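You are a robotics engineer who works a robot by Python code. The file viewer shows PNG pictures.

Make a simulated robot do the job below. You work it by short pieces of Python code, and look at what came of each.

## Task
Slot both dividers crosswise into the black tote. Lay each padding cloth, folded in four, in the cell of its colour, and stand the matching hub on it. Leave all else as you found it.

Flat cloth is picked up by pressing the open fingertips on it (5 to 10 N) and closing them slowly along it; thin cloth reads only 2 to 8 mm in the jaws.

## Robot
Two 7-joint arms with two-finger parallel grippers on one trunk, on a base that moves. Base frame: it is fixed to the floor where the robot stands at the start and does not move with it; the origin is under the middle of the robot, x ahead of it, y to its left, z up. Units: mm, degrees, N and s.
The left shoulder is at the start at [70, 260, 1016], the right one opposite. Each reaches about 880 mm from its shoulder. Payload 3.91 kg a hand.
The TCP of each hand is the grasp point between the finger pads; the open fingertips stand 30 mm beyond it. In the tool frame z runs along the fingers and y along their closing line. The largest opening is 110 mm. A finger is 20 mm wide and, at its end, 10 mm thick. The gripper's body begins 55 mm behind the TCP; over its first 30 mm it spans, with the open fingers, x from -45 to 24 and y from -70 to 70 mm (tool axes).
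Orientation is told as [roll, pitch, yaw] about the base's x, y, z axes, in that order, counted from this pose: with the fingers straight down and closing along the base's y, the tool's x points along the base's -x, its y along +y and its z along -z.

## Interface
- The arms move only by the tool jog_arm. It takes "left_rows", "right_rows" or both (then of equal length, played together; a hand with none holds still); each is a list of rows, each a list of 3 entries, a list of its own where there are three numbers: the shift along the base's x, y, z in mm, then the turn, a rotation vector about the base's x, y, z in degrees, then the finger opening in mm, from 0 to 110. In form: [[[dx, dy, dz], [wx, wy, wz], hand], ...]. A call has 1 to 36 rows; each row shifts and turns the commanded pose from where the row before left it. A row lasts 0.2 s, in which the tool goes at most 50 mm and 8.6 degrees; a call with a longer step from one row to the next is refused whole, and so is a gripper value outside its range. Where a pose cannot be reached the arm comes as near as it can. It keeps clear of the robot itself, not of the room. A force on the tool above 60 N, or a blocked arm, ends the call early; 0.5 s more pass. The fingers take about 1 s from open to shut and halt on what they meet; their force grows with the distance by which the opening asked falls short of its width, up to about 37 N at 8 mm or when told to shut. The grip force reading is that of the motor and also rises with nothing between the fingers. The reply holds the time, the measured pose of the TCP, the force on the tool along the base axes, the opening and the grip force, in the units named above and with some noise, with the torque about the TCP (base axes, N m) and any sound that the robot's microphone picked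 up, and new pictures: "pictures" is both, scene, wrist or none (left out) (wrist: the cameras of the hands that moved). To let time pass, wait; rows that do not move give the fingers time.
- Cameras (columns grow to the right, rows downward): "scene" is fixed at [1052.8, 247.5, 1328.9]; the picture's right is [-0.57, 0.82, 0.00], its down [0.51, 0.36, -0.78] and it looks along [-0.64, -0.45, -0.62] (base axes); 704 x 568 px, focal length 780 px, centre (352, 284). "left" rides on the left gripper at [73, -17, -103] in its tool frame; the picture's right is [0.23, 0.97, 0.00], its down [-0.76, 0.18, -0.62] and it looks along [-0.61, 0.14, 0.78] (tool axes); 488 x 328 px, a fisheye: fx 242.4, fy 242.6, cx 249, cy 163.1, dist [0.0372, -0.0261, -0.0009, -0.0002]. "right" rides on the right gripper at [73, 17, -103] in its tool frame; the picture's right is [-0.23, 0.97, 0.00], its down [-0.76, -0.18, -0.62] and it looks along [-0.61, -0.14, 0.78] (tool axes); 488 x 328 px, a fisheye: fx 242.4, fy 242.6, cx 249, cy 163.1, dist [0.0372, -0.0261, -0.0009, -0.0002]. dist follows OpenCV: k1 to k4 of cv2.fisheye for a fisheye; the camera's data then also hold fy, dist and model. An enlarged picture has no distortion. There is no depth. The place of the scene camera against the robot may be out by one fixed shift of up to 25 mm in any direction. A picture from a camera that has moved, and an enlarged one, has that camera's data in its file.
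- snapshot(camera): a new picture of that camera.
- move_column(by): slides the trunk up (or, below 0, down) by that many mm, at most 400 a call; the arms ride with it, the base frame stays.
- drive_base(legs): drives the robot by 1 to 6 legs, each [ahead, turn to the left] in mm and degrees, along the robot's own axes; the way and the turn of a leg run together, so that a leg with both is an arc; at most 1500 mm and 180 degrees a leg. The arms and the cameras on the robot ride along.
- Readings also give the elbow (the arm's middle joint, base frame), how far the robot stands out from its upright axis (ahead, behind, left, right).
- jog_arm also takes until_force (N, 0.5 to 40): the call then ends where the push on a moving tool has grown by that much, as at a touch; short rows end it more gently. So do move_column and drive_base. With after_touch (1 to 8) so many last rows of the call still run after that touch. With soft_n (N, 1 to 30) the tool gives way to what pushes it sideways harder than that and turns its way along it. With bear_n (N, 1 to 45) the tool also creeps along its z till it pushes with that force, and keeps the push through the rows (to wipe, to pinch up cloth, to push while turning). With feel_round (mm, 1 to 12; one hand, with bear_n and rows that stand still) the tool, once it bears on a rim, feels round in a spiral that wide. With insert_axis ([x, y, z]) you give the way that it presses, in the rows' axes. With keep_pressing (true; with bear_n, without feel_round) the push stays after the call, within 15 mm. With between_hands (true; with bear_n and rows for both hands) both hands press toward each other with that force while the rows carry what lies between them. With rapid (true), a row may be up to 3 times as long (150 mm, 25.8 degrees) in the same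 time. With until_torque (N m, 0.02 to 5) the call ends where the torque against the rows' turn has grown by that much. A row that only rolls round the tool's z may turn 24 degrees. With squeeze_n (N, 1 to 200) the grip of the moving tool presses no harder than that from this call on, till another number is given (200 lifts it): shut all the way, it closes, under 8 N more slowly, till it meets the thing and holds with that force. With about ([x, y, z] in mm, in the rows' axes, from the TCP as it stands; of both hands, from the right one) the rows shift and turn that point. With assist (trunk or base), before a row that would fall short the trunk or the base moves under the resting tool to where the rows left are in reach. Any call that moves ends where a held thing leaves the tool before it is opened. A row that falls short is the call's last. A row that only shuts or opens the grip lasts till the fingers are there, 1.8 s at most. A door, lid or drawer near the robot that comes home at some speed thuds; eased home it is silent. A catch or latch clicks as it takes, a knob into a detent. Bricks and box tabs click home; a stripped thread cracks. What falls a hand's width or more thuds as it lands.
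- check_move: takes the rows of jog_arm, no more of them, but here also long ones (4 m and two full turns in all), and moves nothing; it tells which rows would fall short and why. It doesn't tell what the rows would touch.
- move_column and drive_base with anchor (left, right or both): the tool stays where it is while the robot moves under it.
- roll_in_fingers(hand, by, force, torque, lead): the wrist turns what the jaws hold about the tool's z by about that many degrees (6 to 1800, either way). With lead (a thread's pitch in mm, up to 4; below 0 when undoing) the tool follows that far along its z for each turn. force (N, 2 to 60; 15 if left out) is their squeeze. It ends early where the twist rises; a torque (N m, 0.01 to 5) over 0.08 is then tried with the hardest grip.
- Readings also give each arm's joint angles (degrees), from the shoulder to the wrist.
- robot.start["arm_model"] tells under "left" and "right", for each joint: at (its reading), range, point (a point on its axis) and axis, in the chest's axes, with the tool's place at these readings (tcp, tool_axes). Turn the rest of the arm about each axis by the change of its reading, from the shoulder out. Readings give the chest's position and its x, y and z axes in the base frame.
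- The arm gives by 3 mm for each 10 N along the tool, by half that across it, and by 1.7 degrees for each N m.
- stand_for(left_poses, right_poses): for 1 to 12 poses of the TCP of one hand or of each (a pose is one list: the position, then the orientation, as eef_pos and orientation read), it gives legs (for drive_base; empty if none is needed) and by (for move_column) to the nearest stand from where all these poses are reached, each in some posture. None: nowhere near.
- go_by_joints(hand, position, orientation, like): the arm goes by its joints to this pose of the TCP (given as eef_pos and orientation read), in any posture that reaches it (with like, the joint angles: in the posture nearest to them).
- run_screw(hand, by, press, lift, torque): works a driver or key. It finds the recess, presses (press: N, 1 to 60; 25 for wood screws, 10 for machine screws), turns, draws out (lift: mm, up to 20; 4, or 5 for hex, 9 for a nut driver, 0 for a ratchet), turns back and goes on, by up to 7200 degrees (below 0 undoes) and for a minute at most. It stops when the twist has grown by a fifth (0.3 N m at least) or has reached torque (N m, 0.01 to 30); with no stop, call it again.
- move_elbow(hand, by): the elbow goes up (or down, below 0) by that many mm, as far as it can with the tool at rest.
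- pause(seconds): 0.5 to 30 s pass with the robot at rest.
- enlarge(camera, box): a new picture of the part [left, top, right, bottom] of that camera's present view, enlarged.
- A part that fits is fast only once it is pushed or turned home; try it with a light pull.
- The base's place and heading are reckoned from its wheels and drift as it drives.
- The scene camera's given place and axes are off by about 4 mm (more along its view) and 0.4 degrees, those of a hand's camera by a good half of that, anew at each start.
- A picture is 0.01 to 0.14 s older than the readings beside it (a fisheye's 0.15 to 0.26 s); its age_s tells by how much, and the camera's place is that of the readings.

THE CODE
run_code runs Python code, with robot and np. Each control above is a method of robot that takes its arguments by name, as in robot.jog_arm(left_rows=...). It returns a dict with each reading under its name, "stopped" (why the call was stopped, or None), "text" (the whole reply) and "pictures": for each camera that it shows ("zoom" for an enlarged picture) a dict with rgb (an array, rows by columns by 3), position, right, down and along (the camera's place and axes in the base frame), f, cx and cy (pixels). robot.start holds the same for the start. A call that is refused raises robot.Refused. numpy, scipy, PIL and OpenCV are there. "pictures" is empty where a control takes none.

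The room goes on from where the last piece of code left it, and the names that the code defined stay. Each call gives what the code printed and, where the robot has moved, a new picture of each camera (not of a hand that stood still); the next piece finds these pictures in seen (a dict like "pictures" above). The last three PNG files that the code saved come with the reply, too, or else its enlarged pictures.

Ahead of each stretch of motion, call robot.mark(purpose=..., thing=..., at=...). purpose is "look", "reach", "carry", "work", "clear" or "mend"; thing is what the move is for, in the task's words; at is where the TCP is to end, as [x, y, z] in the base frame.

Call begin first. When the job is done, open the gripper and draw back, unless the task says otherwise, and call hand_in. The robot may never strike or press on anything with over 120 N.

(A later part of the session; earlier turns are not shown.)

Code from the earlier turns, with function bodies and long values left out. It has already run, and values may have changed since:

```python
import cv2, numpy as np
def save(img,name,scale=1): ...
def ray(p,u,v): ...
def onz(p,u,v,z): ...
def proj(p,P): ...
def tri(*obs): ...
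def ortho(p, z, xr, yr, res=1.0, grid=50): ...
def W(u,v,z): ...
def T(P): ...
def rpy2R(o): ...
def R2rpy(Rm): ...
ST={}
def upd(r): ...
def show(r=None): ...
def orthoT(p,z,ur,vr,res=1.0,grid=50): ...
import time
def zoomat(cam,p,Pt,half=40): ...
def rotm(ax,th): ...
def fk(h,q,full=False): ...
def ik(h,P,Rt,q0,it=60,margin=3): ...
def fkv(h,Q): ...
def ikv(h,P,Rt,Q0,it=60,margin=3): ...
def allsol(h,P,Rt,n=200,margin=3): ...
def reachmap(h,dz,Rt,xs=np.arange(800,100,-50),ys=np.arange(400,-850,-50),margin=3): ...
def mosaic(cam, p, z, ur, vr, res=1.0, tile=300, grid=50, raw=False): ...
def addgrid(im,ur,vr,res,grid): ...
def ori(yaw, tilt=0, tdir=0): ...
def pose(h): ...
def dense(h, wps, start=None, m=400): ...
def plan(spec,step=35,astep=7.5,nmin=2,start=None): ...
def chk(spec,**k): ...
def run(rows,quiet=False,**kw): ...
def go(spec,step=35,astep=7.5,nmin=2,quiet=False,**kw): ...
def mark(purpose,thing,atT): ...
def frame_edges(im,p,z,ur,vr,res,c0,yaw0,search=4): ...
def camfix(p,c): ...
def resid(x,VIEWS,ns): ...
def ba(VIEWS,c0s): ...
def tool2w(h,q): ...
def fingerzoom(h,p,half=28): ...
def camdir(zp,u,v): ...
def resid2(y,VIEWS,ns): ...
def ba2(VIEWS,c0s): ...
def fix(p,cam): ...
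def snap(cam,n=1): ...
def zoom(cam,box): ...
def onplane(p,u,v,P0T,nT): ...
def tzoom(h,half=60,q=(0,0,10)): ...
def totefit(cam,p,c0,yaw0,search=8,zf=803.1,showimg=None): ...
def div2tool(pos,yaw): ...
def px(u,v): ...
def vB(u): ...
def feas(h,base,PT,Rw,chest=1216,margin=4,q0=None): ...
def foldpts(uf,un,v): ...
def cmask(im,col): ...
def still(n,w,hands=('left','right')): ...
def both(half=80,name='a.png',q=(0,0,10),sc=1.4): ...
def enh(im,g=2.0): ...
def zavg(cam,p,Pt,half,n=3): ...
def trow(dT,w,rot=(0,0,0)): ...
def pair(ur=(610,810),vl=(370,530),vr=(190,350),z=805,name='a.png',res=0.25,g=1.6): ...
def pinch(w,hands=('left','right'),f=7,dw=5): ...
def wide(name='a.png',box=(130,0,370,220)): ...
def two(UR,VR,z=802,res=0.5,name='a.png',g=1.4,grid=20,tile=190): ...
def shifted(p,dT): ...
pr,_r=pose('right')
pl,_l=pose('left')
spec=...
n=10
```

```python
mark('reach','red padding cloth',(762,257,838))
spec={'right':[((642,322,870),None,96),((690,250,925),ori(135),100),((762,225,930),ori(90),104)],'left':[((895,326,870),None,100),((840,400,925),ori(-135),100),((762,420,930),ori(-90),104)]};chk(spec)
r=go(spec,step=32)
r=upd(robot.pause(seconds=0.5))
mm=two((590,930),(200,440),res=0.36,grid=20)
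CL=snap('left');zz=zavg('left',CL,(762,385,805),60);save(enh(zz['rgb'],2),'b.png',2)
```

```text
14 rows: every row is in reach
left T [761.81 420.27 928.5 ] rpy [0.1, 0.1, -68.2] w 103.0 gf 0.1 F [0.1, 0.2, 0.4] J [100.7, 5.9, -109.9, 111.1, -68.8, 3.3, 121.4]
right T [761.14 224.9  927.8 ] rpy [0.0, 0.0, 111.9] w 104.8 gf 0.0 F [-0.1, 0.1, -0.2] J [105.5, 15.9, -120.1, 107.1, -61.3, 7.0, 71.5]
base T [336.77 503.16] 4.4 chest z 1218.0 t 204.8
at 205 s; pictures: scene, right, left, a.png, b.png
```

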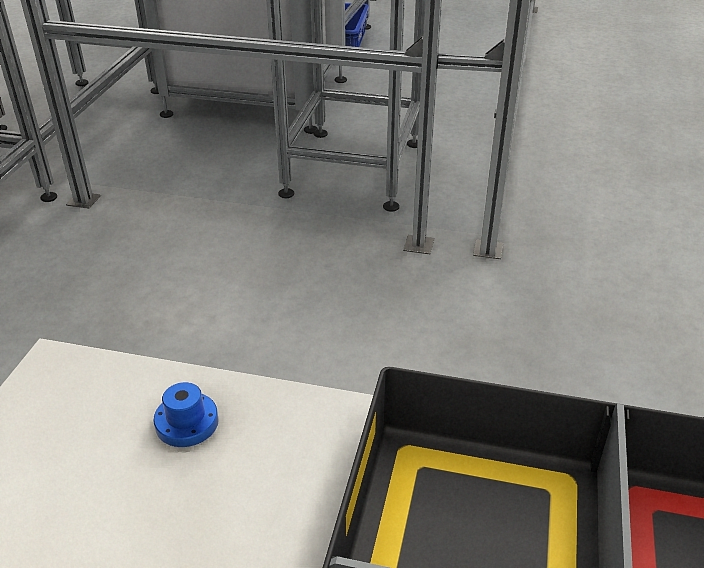

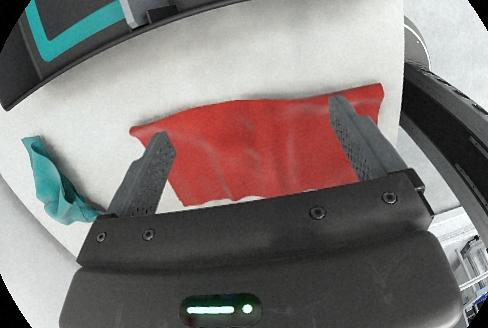

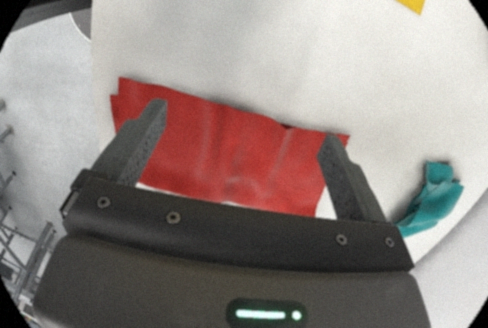

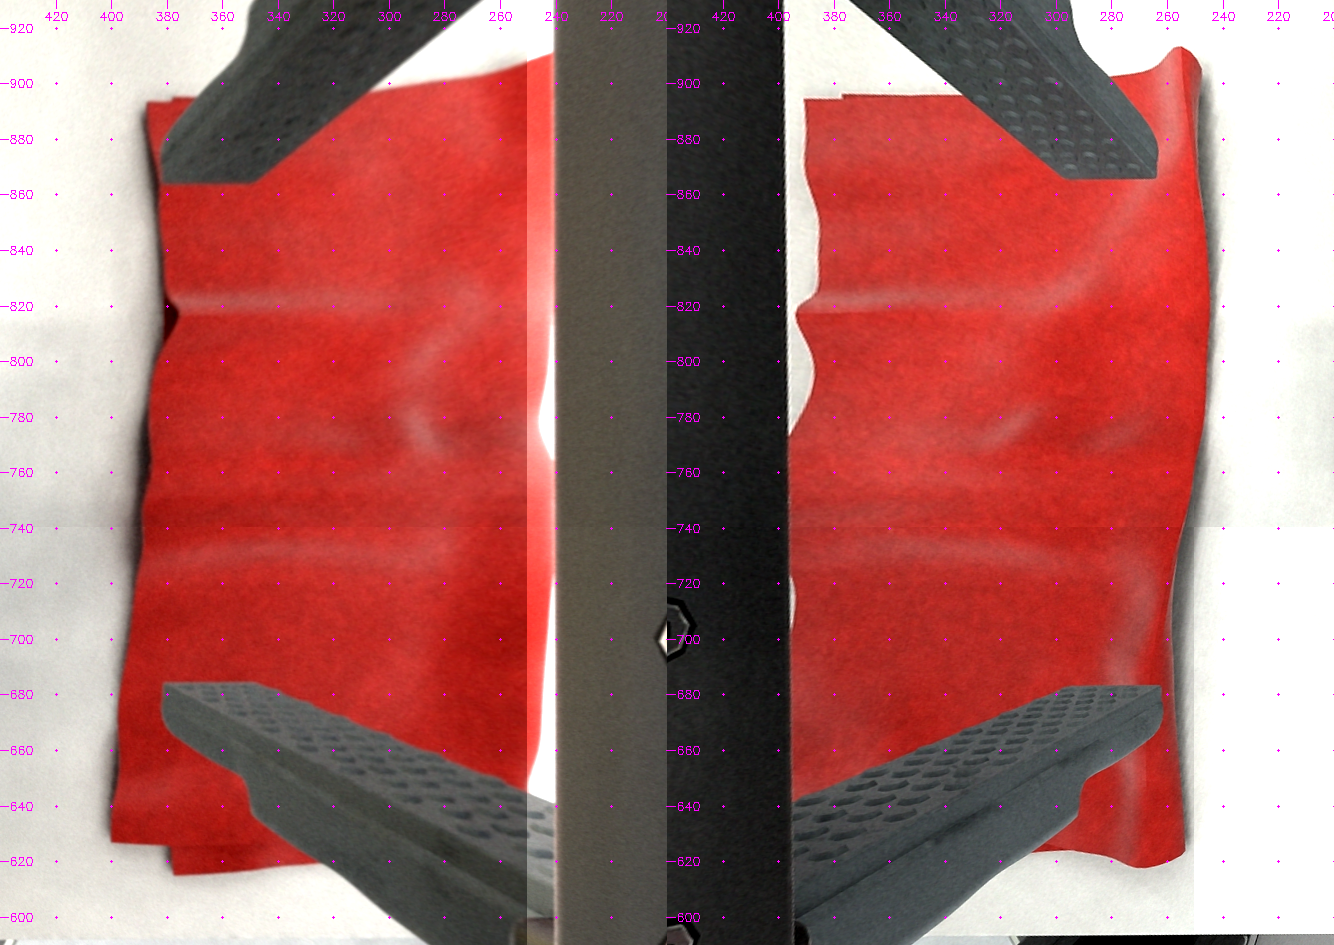

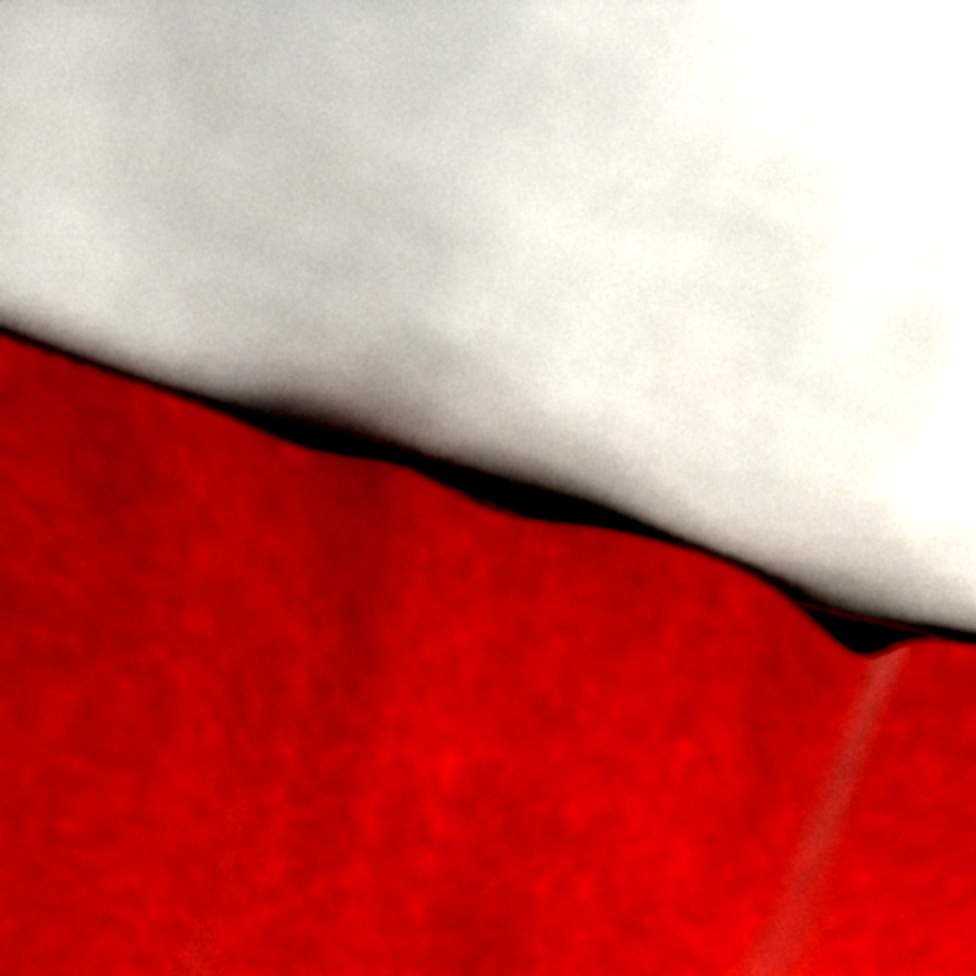

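```python
gR=np.array([762.,262,837]);gL=np.array([762.,364,837])
spec={'right':[(gR+[0,-6,40],ori(90),100),(gR,None,100)],'left':[(gL+[0,8,40],ori(-90),100),(gL,None,100)]};chk(spec)
r=go(spec,step=28,quiet=True)
mark('work','red padding cloth',gR)
r=run(still(5,100),bear_n=8)
r=run(still(0,[92,84,76,68,60,52,44,36]),bear_n=8)
a,b=both(75,q=(8,0,20))
```

```text
4 rows: every row is in reach
left T [761.62 363.56 832.4 ] rpy [0.1, 0.2, -68.3] w 99.8 gf 0.1 F [0.8, 1.0, 8.6] J [89.6, -3.9, -115.7, 92.5, -64.5, -1.4, 113.5]
right T [762.53 262.1  831.9 ] rpy [0.0, -0.1, 111.6] w 98.8 gf 0.1 F [0.9, -0.6, 9.8] J [94.2, 8.9, -123.9, 99.0, -56.5, -0.7, 71.5]
base T [336.77 503.16] 4.4 chest z 1216.7 t 208.3
left T [760.93 363.19 832.4 ] rpy [0.2, 0.2, -68.3] w 34.6 gf 0.3 F [0.9, -0.7, 7.9] J [89.6, -3.9, -115.6, 92.6, -64.7, -1.6, 113.5]
right T [762.09 262.6  832.  ] rpy [0.0, 0.2, 111.3] w 34.6 gf 1.0 F [-0.6, -0.6, 8.0] J [94.2, 8.7, -123.8, 99.1, -56.9, -0.8, 72.0]
base T [336.77 503.16] 4.4 chest z 1216.5 t 211.9
at 212 s; pictures: scene, right, left, a.png
```

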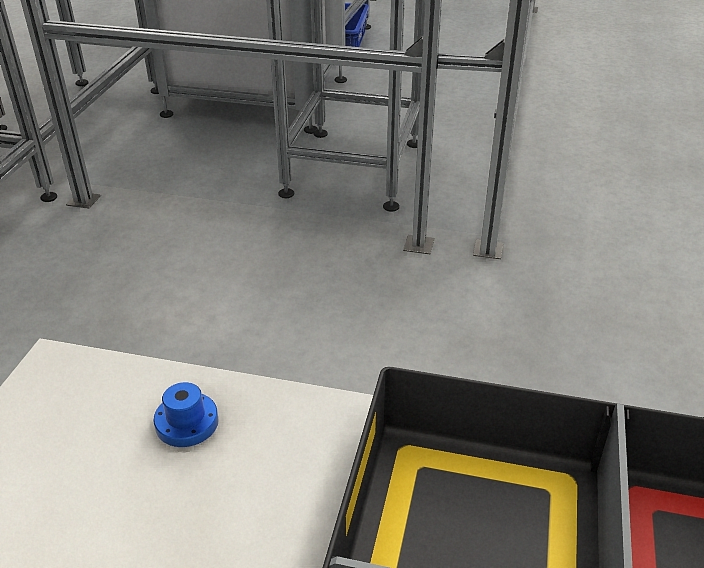

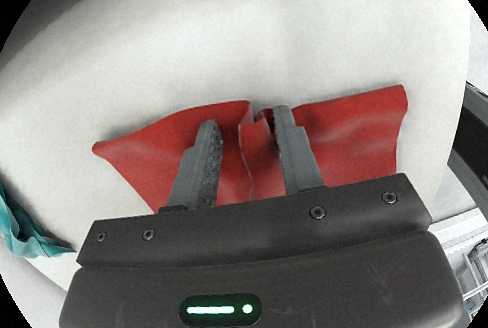

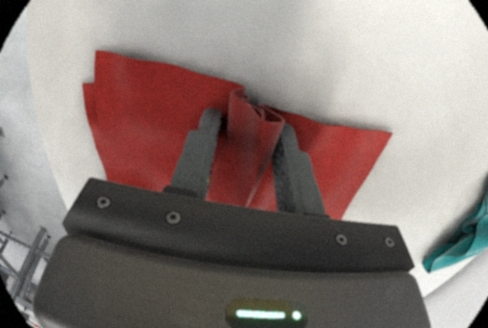

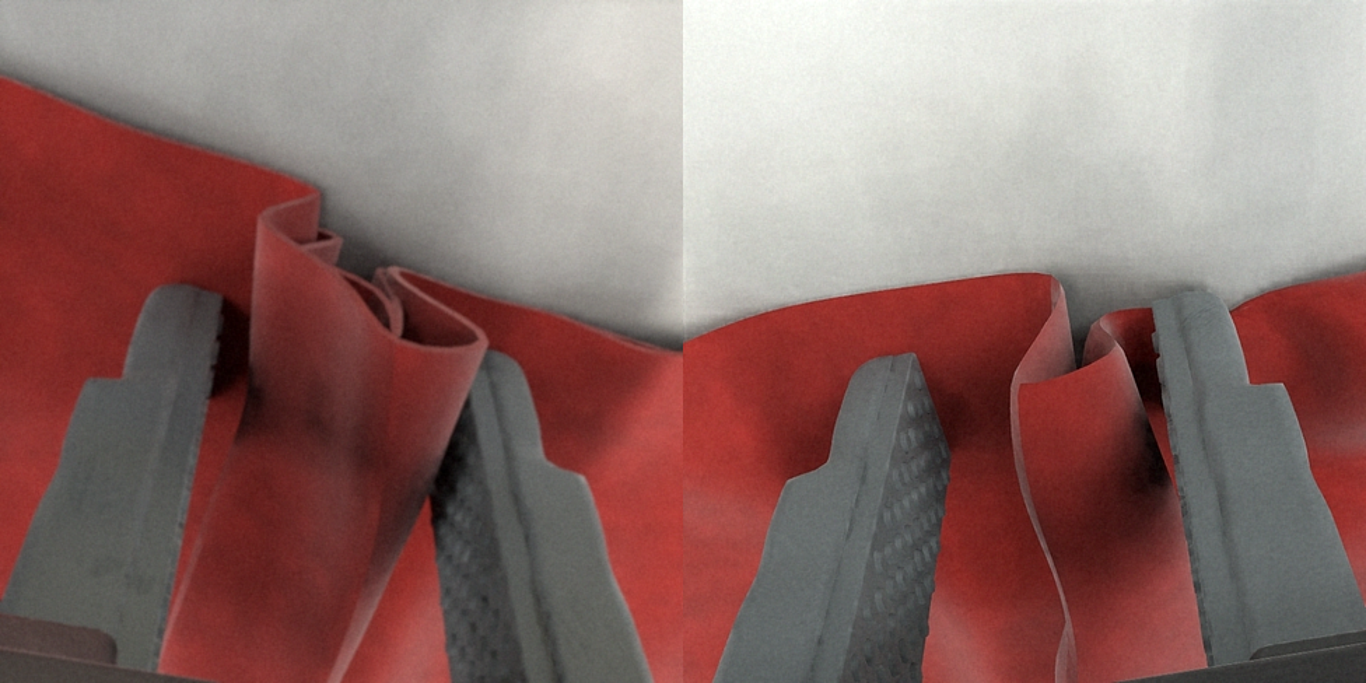

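```python
r=run(still(0,[28,21,14,7,0,0]),bear_n=8)
a,b=both(55,q=(8,0,20))
```

```text
left T [760.41 362.96 832.6 ] rpy [-0.2, 0.3, -68.5] w 4.9 gf 37.2 F [-1.3, -0.1, 7.9] J [89.5, -4.0, -115.5, 92.2, -64.8, -1.1, 113.1]
right T [762.4  262.58 831.8 ] rpy [-0.4, -0.1, 111.4] w 3.9 gf 36.8 F [-0.2, -0.7, 9.1] J [94.1, 9.0, -123.6, 99.3, -56.6, -1.3, 71.8]
base T [336.77 503.16] 4.4 chest z 1216.5 t 214.6
at 215 s; pictures: scene, right, left, a.png
```

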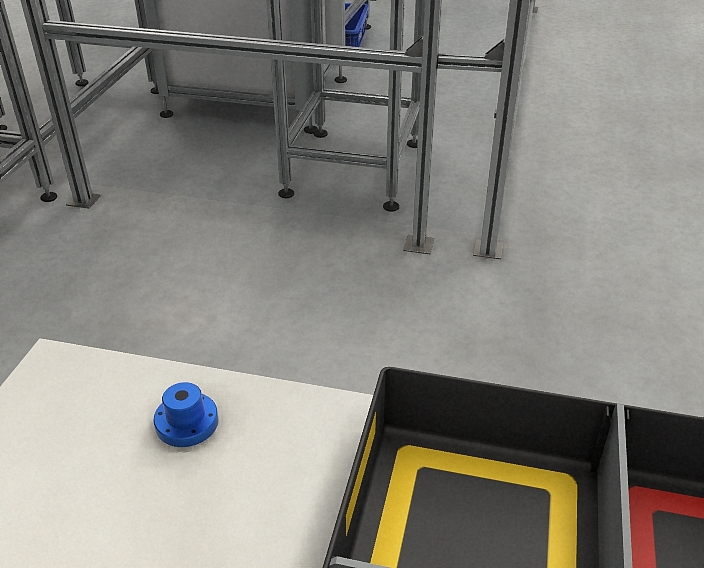

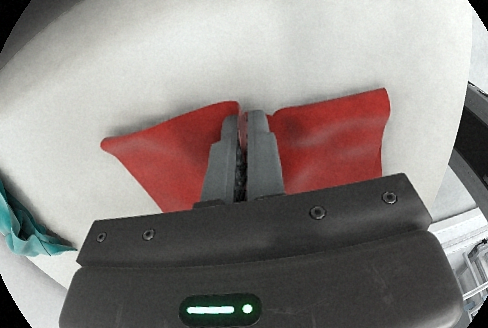

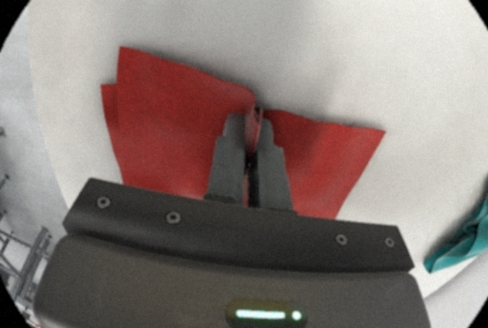

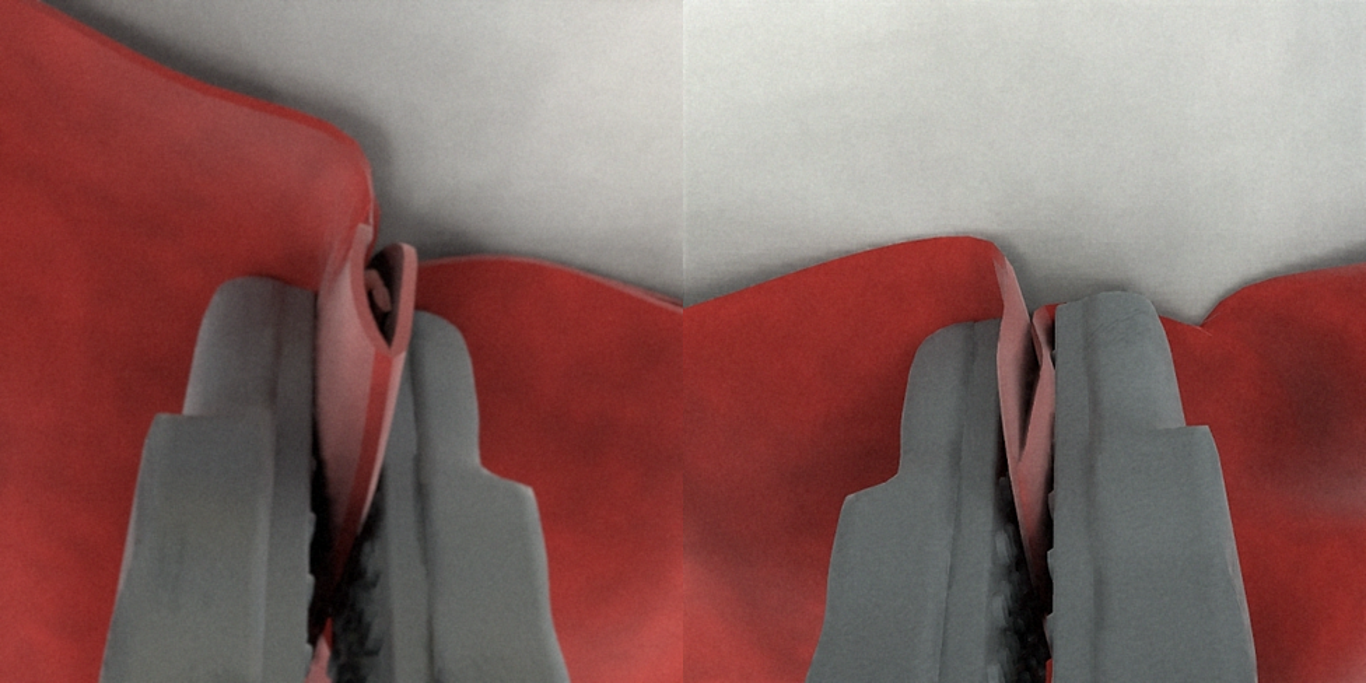

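```python
mark('carry','red padding cloth',(770,262,960))
r=go({'right':[((762.4,262,890),None,0)],'left':[((760.6,364,890),None,0)]},step=16,quiet=True)
a,b=both(75,q=(8,0,45))
print(ST['left_width'],ST['right_width'])
```

```text
4.9 3.9
at 216 s; pictures: scene, right, left, a.png
```

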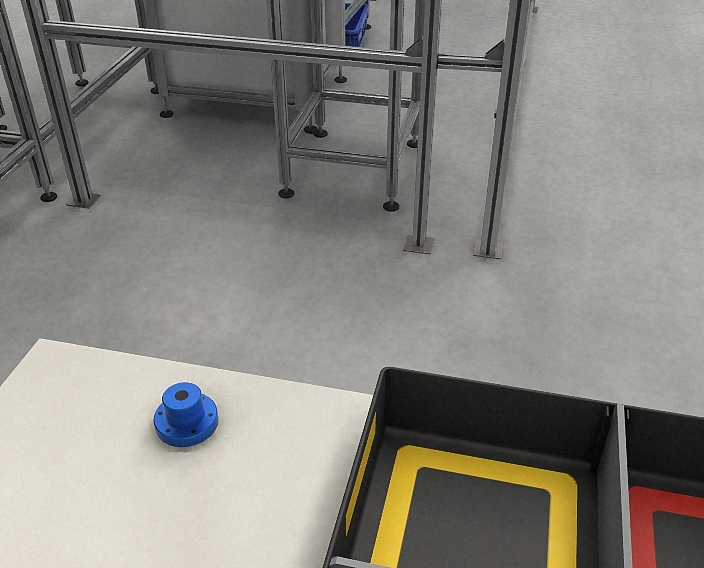

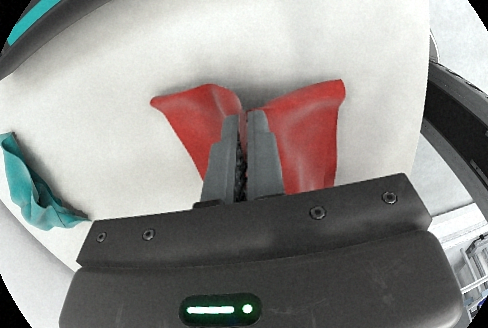

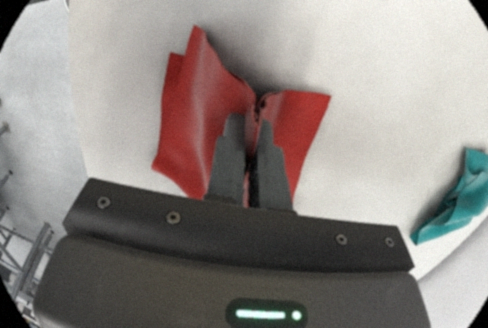

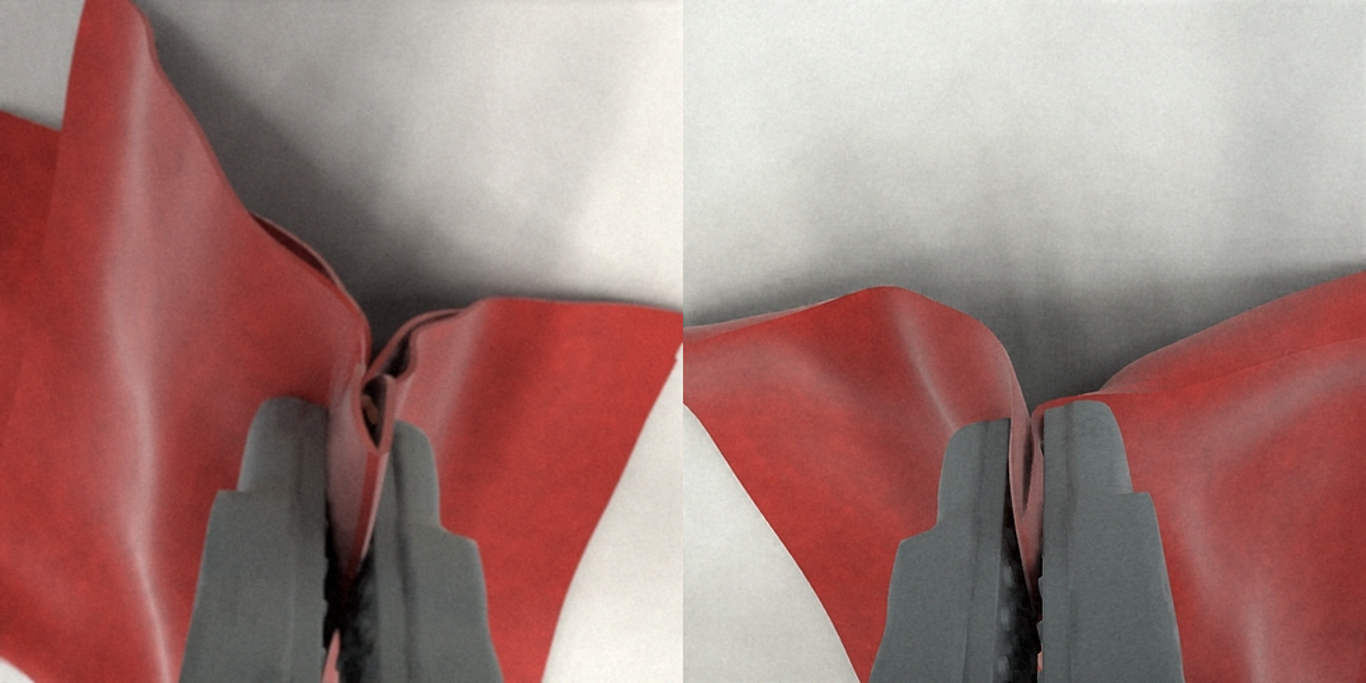

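```python
def laypath(cell,dirdeg,Lh=106):
    d=np.array([np.cos(np.radians(dirdeg)),np.sin(np.radians(dirdeg))])
    return [np.r_[np.array(cell)+d*(s-91.5),833+h] for s,h in((55,Lh+100),(30,Lh+28),(12,Lh+6),(35,Lh-11),(80,Lh-48),(112,22),(122,12),(150,14),(140,110))]
def cellopts(base,cell,hds):
    for sepdeg in(90,0,180,-90):
      for dd in(-90,90):
        sv=np.array([np.cos(np.radians(sepdeg)),np.sin(np.radians(sepdeg)),0]);P=np.array(laypath(cell,sepdeg+dd))
        good=[hd for hd in hds if abs((sepdeg-90-hd+180)%360-180)<70 and feas('right',(*base,hd),P-56*sv,ori(sepdeg),margin=3).all() and feas('left',(*base,hd),P+46*sv,ori(sepdeg-180),margin=3).all()]
        if good: print('sep',sepdeg,'lay',sepdeg+dd,good)
cellopts((337,503),(722,55),range(-60,-25,3))
```

```text
sep 90 lay 0 [-42, -39]
sep 90 lay 180 [-39]
sep 0 lay -90 [-60, -57, -54]
sep 0 lay 90 [-60, -57]
at 216 s; pictures: none, as the robot has not moved
```

```python
mark('carry','red padding cloth',(690,52,1042))
spec={'right':[((770,262,960),None,0),((800,255,1042),None,0)],'left':[((768.3,364,960),None,0),((798.3,357,1042),None,0)]};chk(spec)
r=go(spec,step=22,quiet=True)
r=upd(robot.drive_base(legs=[[0,-23.3]]))
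r=upd(robot.pause(seconds=0.7));show(r)
a,b=wide(box=(100,0,400,230))
CR=snap('right');CL=snap('left')
```

```text
5 rows: every row is in reach
left T [ 703.94  184.74 1041.4 ] rpy [-0.2, 0.3, -91.6] w 4.9 gf 36.8 F [0.2, -1.0, 0.2] J [115.6, -1.1, -109.8, 94.9, -67.8, 24.1, 113.4]
right T [ 665.43   89.64 1040.8 ] rpy [-0.3, -0.1, 88.2] w 3.9 gf 36.7 F [-0.1, 1.2, -0.2] J [116.1, 11.3, -113.9, 99.1, -67.5, 22.2, 69.8]
base T [334.2  501.81] -19.0 chest z 1217.5 t 220.8
at 221 s; pictures: scene, right, left, a.png
```

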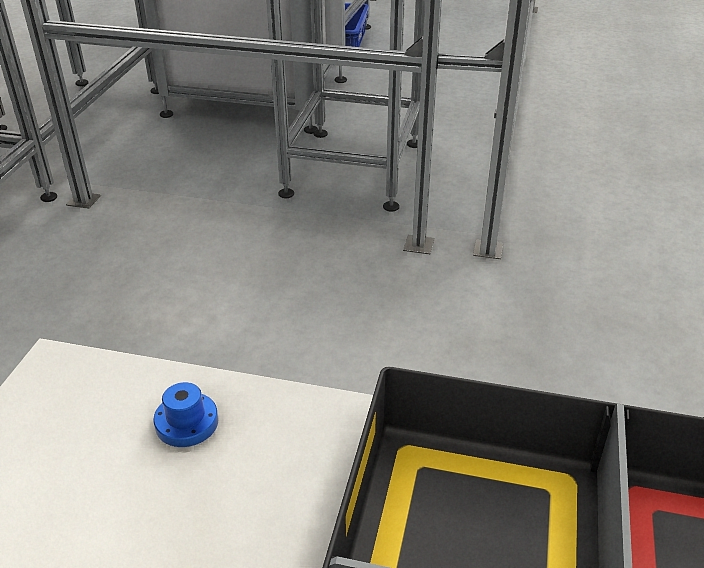

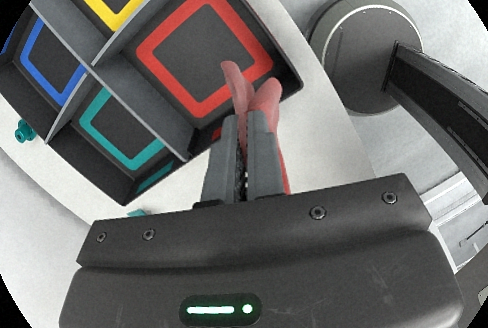

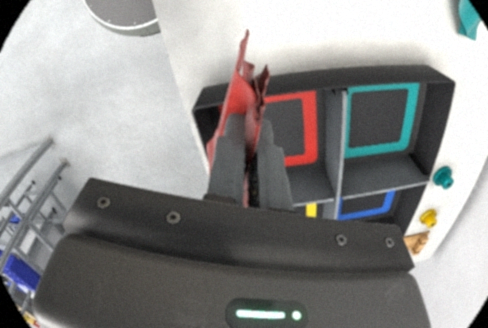

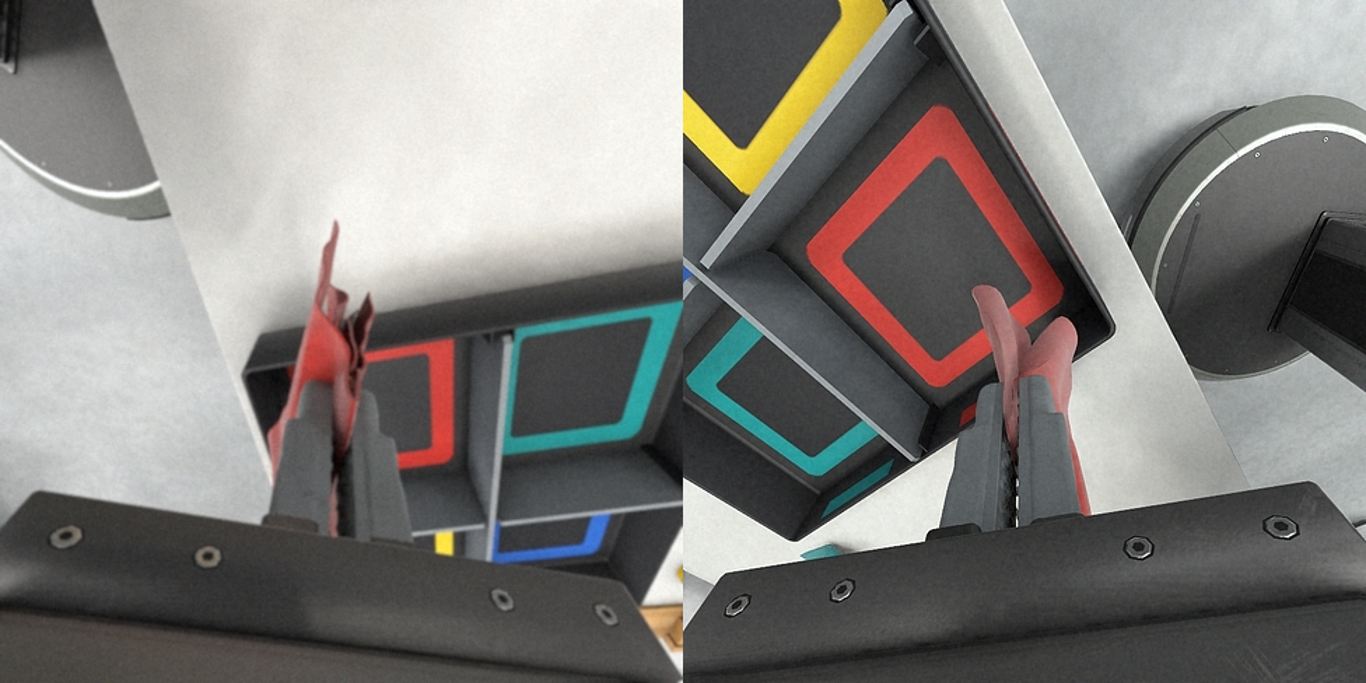

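```python
c,o=totefit('right',CR,(817,-39),0.5,search=12,showimg='b.png')
pr,_r=pose('right');pl,_l=pose('left');sv=(pl-pr)/np.linalg.norm(pl-pr);mid=(pl+pr)/2;nv=np.array([sv[1],-sv[0],0])
for z in(900,915):
    for nm,p,uv in(('L1',a,(335,222)),('L2',a,(370,293)),('R1',b,(985-683,286)),('R2',b,(1060-683,318))):
        X=T(onz(p,uv[0]/1.4,uv[1]/1.4,z))-mid;print(z,nm,round(X@sv),round(X@nv))
```

```text
right tote [815.53 -39.45   0.09] n 144 med 0.3145825417851711
900 L1 97 -11
900 L2 67 17
900 R1 -68 17
900 R2 -39 -22
915 L1 99 -11
915 L2 70 15
915 R1 -72 14
915 R2 -45 -22
at 221 s; pictures: b.png
```

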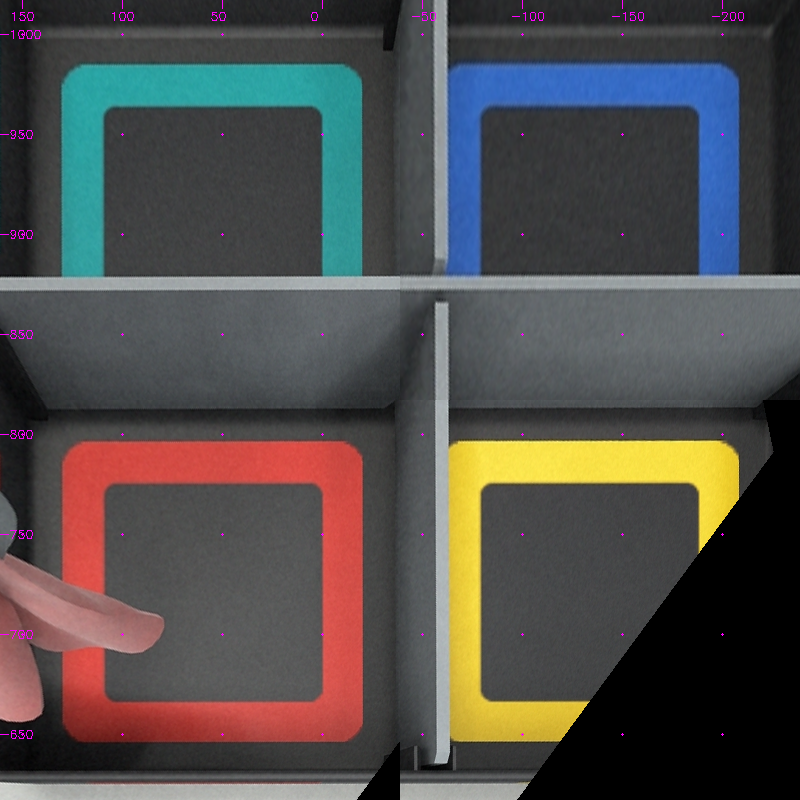

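```python
def pairspec(mids,sepdeg,half,w=0,yoff=(0,0)):
    # mids: list of (u,v,z[,width[,sepdeg]])
    out={'right':[],'left':[]}
    for m in mids:
        sd=m[4] if len(m)>4 else sepdeg;ww=m[3] if len(m)>3 else w
        sv=np.array([np.cos(np.radians(sd)),np.sin(np.radians(sd)),0])
        out['right'].append((np.array(m[:3],float)-half*sv,ori(sd+yoff[0]),ww));out['left'].append((np.array(m[:3],float)+half*sv,ori(sd-180+yoff[1]),ww))
    return out
A=[(688,85,1045,0,79),(692,42,1038),(682,42,1000),(660,42,968),(645,42,947)]
B=[(664,42,926),(709,42,889),(738,42,856),(748,42,846)]
chk(pairspec(A+B+[(775,42,848),(770,42,950)],90,51))
mark('carry','red padding cloth',(748,-9,846))
r=go(pairspec(A,90,51),step=16,astep=4)
r=upd(robot.pause(seconds=0.5))
a,b=wide(box=(100,0,400,230))
```

```text
14 rows: left hand would fall short: row 3 (row 3: the arm would meet the robot's body; short by 6.0 mm and 1.0 degrees; another posture of the arm reaches the last pose; with assist the robot looks for a place from which the rows are in reach)
right hand would fall short: row 10 (row 10: the arm would meet the other arm; short by 6.0 mm and 0.0 degrees; another posture of the arm reaches the last pose; with assist the robot looks for a place from which the rows are in reach)
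left T [ 695.35  109.52 1044.4 ] rpy [-0.1, -0.3, -74.6] w 4.9 gf 37.1 F [3.8, -9.5, 0.6] J [126.6, -18.0, -136.1, 80.5, -34.8, 42.4, 140.0]
right T [ 689.59    2.63 1041.7 ] rpy [0.0, -0.2, 108.3] w 3.9 gf 37.3 F [-3.9, 10.1, -0.1] J [116.4, 10.9, -124.1, 82.2, -64.8, 29.6, 33.0]
base T [334.2  501.81] -19.0 chest z 1217.6 t 223.6
at 224 s; pictures: scene, right, left, a.png
```

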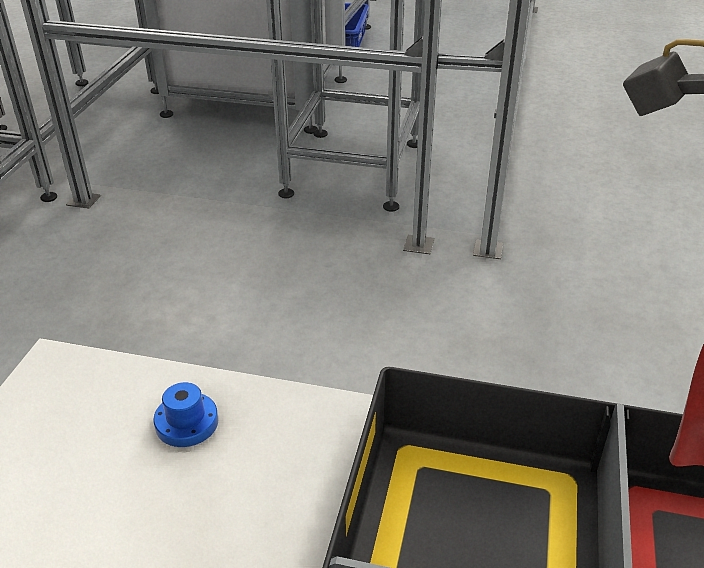

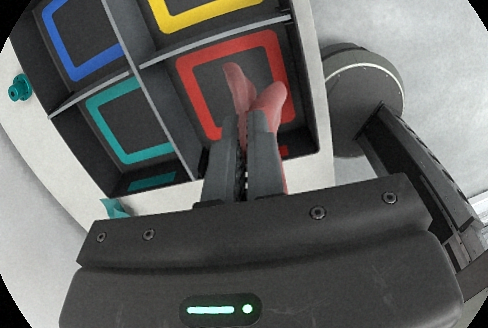

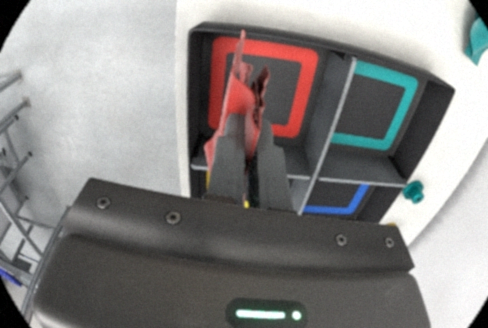

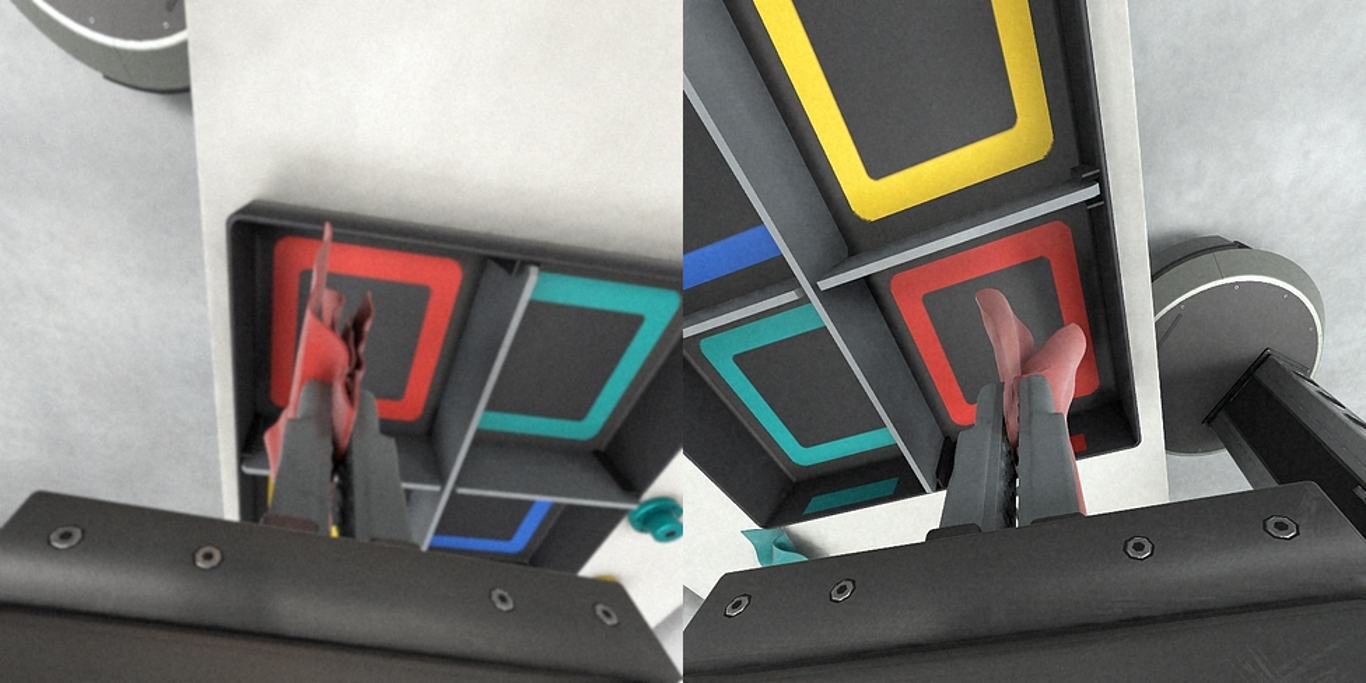

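```python
def baseT():
    b=ST['robot x, y, heading'];p=T([b[0],b[1],0]);return np.array([p[0],p[1],b[2]-21.6])
def emu(spec,base):
    cur=baseT();Rz=rotm([0,0,1],np.radians(cur[2]-base[2]));out={}
    for h,wps in spec.items():
        out[h]=[(Rz@(np.array(w[0],float)-[base[0],base[1],0])+[cur[0],cur[1],0],None if w[1] is None else Rz@w[1],w[2] if len(w)>2 else None) for w in wps]
    return out
def ok(spec,base=None,verbose=False,step=35):
    if base is not None: spec=emu(spec,base)
    rows=plan(spec,step=step);n=len(next(iter(rows.values())));k=int(np.ceil(n/36))
    if k>1:
        rows={kk:[[[float(y) for y in np.sum([x[0] for x in v[i:i+k]],0)],[float(y) for y in np.sum([x[1] for x in v[i:i+k]],0)],v[i][2]] for i in range(0,n,k)] for kk,v in rows.items()}
    t=robot.check_move(**rows)['text'];g='every row is in reach' in t
    if verbose and not g: print(n,k,t)
    return g
_go=go
def go(spec,*a,force=False,**k):
    if not force and not ok(spec,verbose=True): raise RuntimeError('path not in reach')
    return _go(spec,*a,**k)
def after(legs,b=None):
    b=baseT() if b is None else np.array(b,float)
    for s,t in legs:
        h0=np.radians(b[2]);tr=np.radians(t)
        if abs(t)<1e-6: b=b+[s*np.cos(h0),s*np.sin(h0),0]
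        else: b=b+[s/tr*(np.sin(h0+tr)-np.sin(h0)),-s/tr*(np.cos(h0+tr)-np.cos(h0)),t]
    return b
print(baseT())
A=[(692,42,1038),(682,42,1000),(660,42,968),(645,42,947)]
full=pairspec(A+B+[(775,42,848),(770,42,950)],90,51)
t=time.time()
for ah in(0,40,80,120):
    print(ah,[(tr,ok(full,after([(ah,tr)]))) for tr in(0,-3,-6,-9)])
print(time.time()-t)
```

```text
[334.29 501.78 -40.6 ]
0 [(0, False), (-3, False), (-6, False), (-9, False)]
40 [(0, True), (-3, False), (-6, False), (-9, False)]
80 [(0, True), (-3, True), (-6, False), (-9, False)]
120 [(0, True), (-3, True), (-6, False), (-9, False)]
2.7002387046813965
at 224 s; pictures: scene
```

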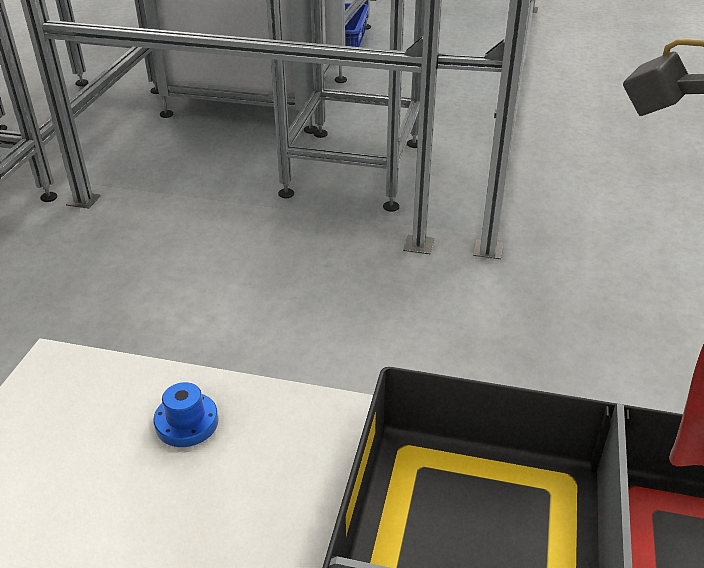

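```python
legs=[(100,-1)]
mark('carry','red padding cloth',(695,-3,1040))
r=go(emu(pairspec([(695,48,1040)],90,51),after(legs)),step=22,quiet=True)
r=upd(robot.drive_base(legs=[list(l) for l in legs]))
r=upd(robot.pause(seconds=0.7));show(r)
CR=snap('right');c,o=totefit('right',CR,(816,-39),0.2,search=12)
print(ok(full,verbose=True))
a,b=wide(box=(100,0,400,230))
```

```text
left T [ 696.17   97.47 1039.2 ] rpy [0.0, 0.3, -68.6] w 4.9 gf 37.3 F [1.2, -2.2, 0.3] J [122.7, -11.1, -114.9, 98.2, -54.3, 27.7, 152.3]
right T [ 695.91   -7.51 1039.4 ] rpy [0.1, 0.2, 110.8] w 3.6 gf 36.5 F [-1.0, 2.3, -0.2] J [125.7, 12.7, -129.7, 107.4, -51.4, 24.5, 50.0]
base T [415.26 436.27] -20.1 chest z 1217.5 t 229.5
right tote [815.74 -40.28   0.04] n 163 med 0.20003502769307602
11 1 left hand would fall short: row 8 (row 8: the arm would meet the other arm; short by 12.0 mm and 0.0 degrees; another posture of the arm reaches the last pose; with assist the robot looks for a place from which the rows are in reach)
False
at 230 s; pictures: scene, right, left, a.png
```

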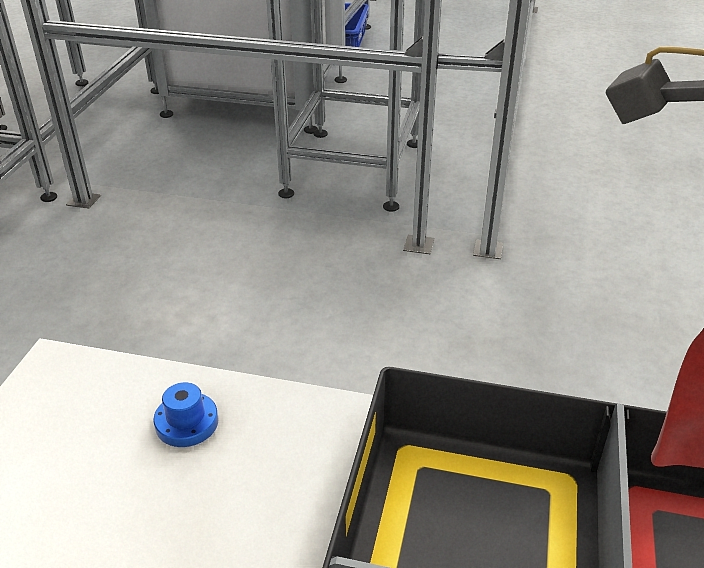

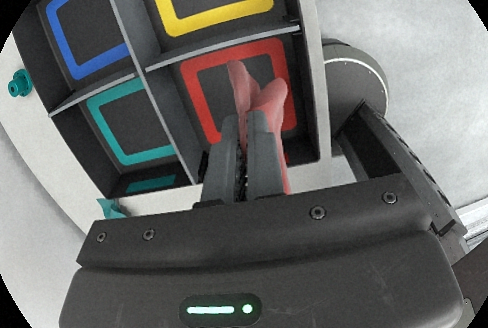

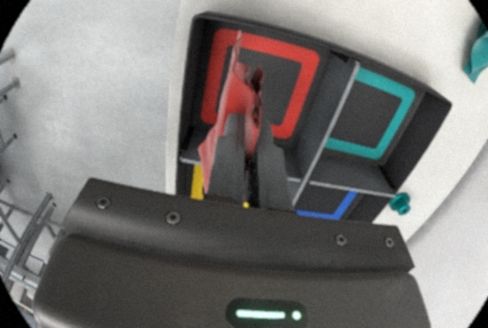

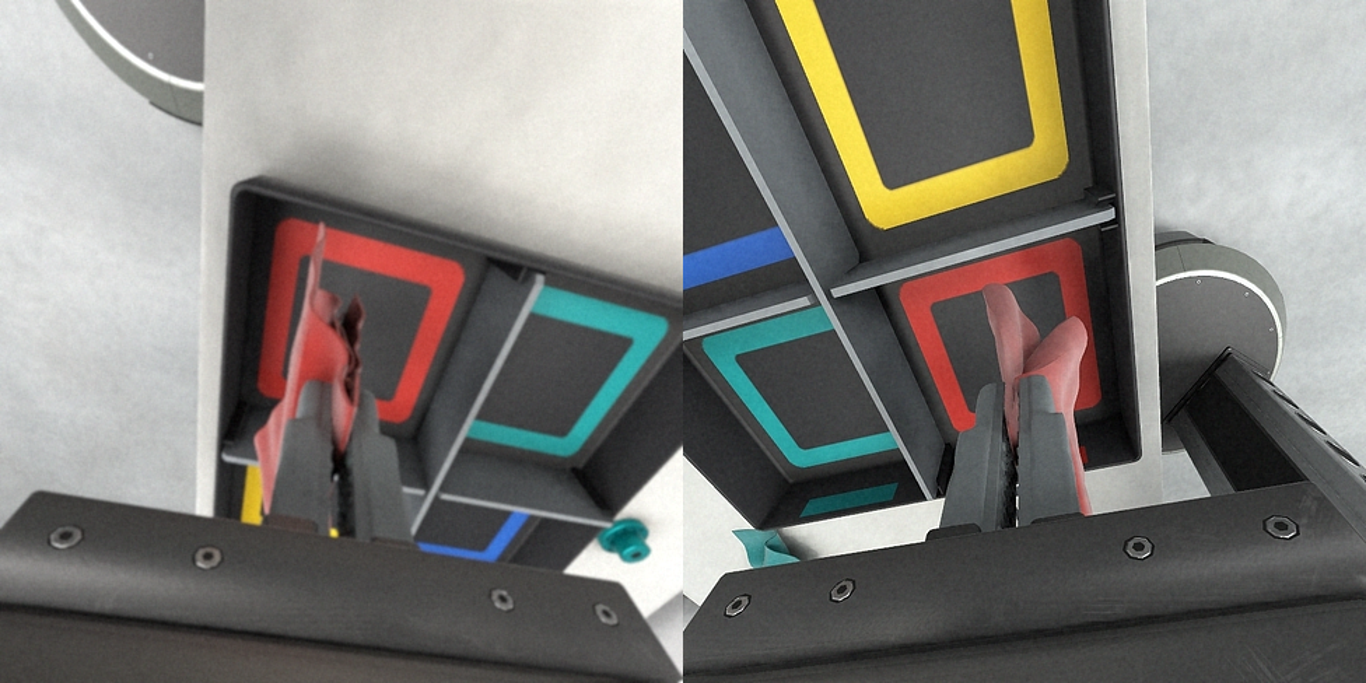

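```python
def pairspec(mids,sepdeg,half,w=0,lean=0):
    out={'right':[],'left':[]}
    for m in mids:
        sd=m[4] if len(m)>4 else sepdeg;ww=m[3] if len(m)>3 else w
        sv=np.array([np.cos(np.radians(sd)),np.sin(np.radians(sd)),0]);hf=half+30*np.sin(np.radians(lean))
        out['right'].append((np.array(m[:3],float)-hf*sv,ori(sd,lean,sd),ww));out['left'].append((np.array(m[:3],float)+hf*sv,ori(sd-180,lean,sd+180),ww))
    return out
A=[(690,42,1015),(682,42,995),(660,42,968),(645,42,947)]
for lean in(0,2,4,6): print(lean,ok(pairspec(A+B+[(775,42,848),(770,42,950)],90,52,lean=lean),step=16,verbose=True))
```

```text
0 True
2 True
4 True
6 True
at 230 s; pictures: scene
```

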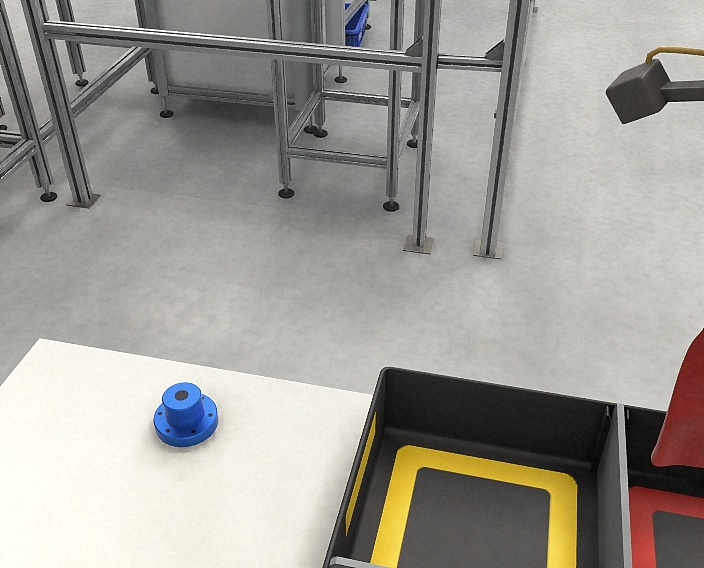

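```python
mark('carry','red padding cloth',(748,-10,846))
r=go(pairspec(A,90,51,lean=3),step=16,astep=4)
r=upd(robot.pause(seconds=0.5))
a,b=wide(box=(120,0,380,210))
save(zoom('scene',[560,360,704,568])['rgb'],'b.png',1.2)
```

```text
left T [644.79  95.11 947.8 ] rpy [0.1, -3.0, -68.4] w 4.9 gf 36.9 F [0.7, -1.2, 0.6] J [108.5, -16.3, -112.5, 99.0, -58.8, 10.5, 157.3]
right T [643.92 -10.05 947.6 ] rpy [-0.2, -2.7, 111.7] w 3.6 gf 37.1 F [-0.6, 1.4, 0.0] J [112.6, 21.5, -127.3, 115.0, -53.7, 9.4, 47.4]
base T [415.26 436.27] -20.1 chest z 1217.5 t 232.1
at 233 s; pictures: scene, right, left, a.png, b.png
```

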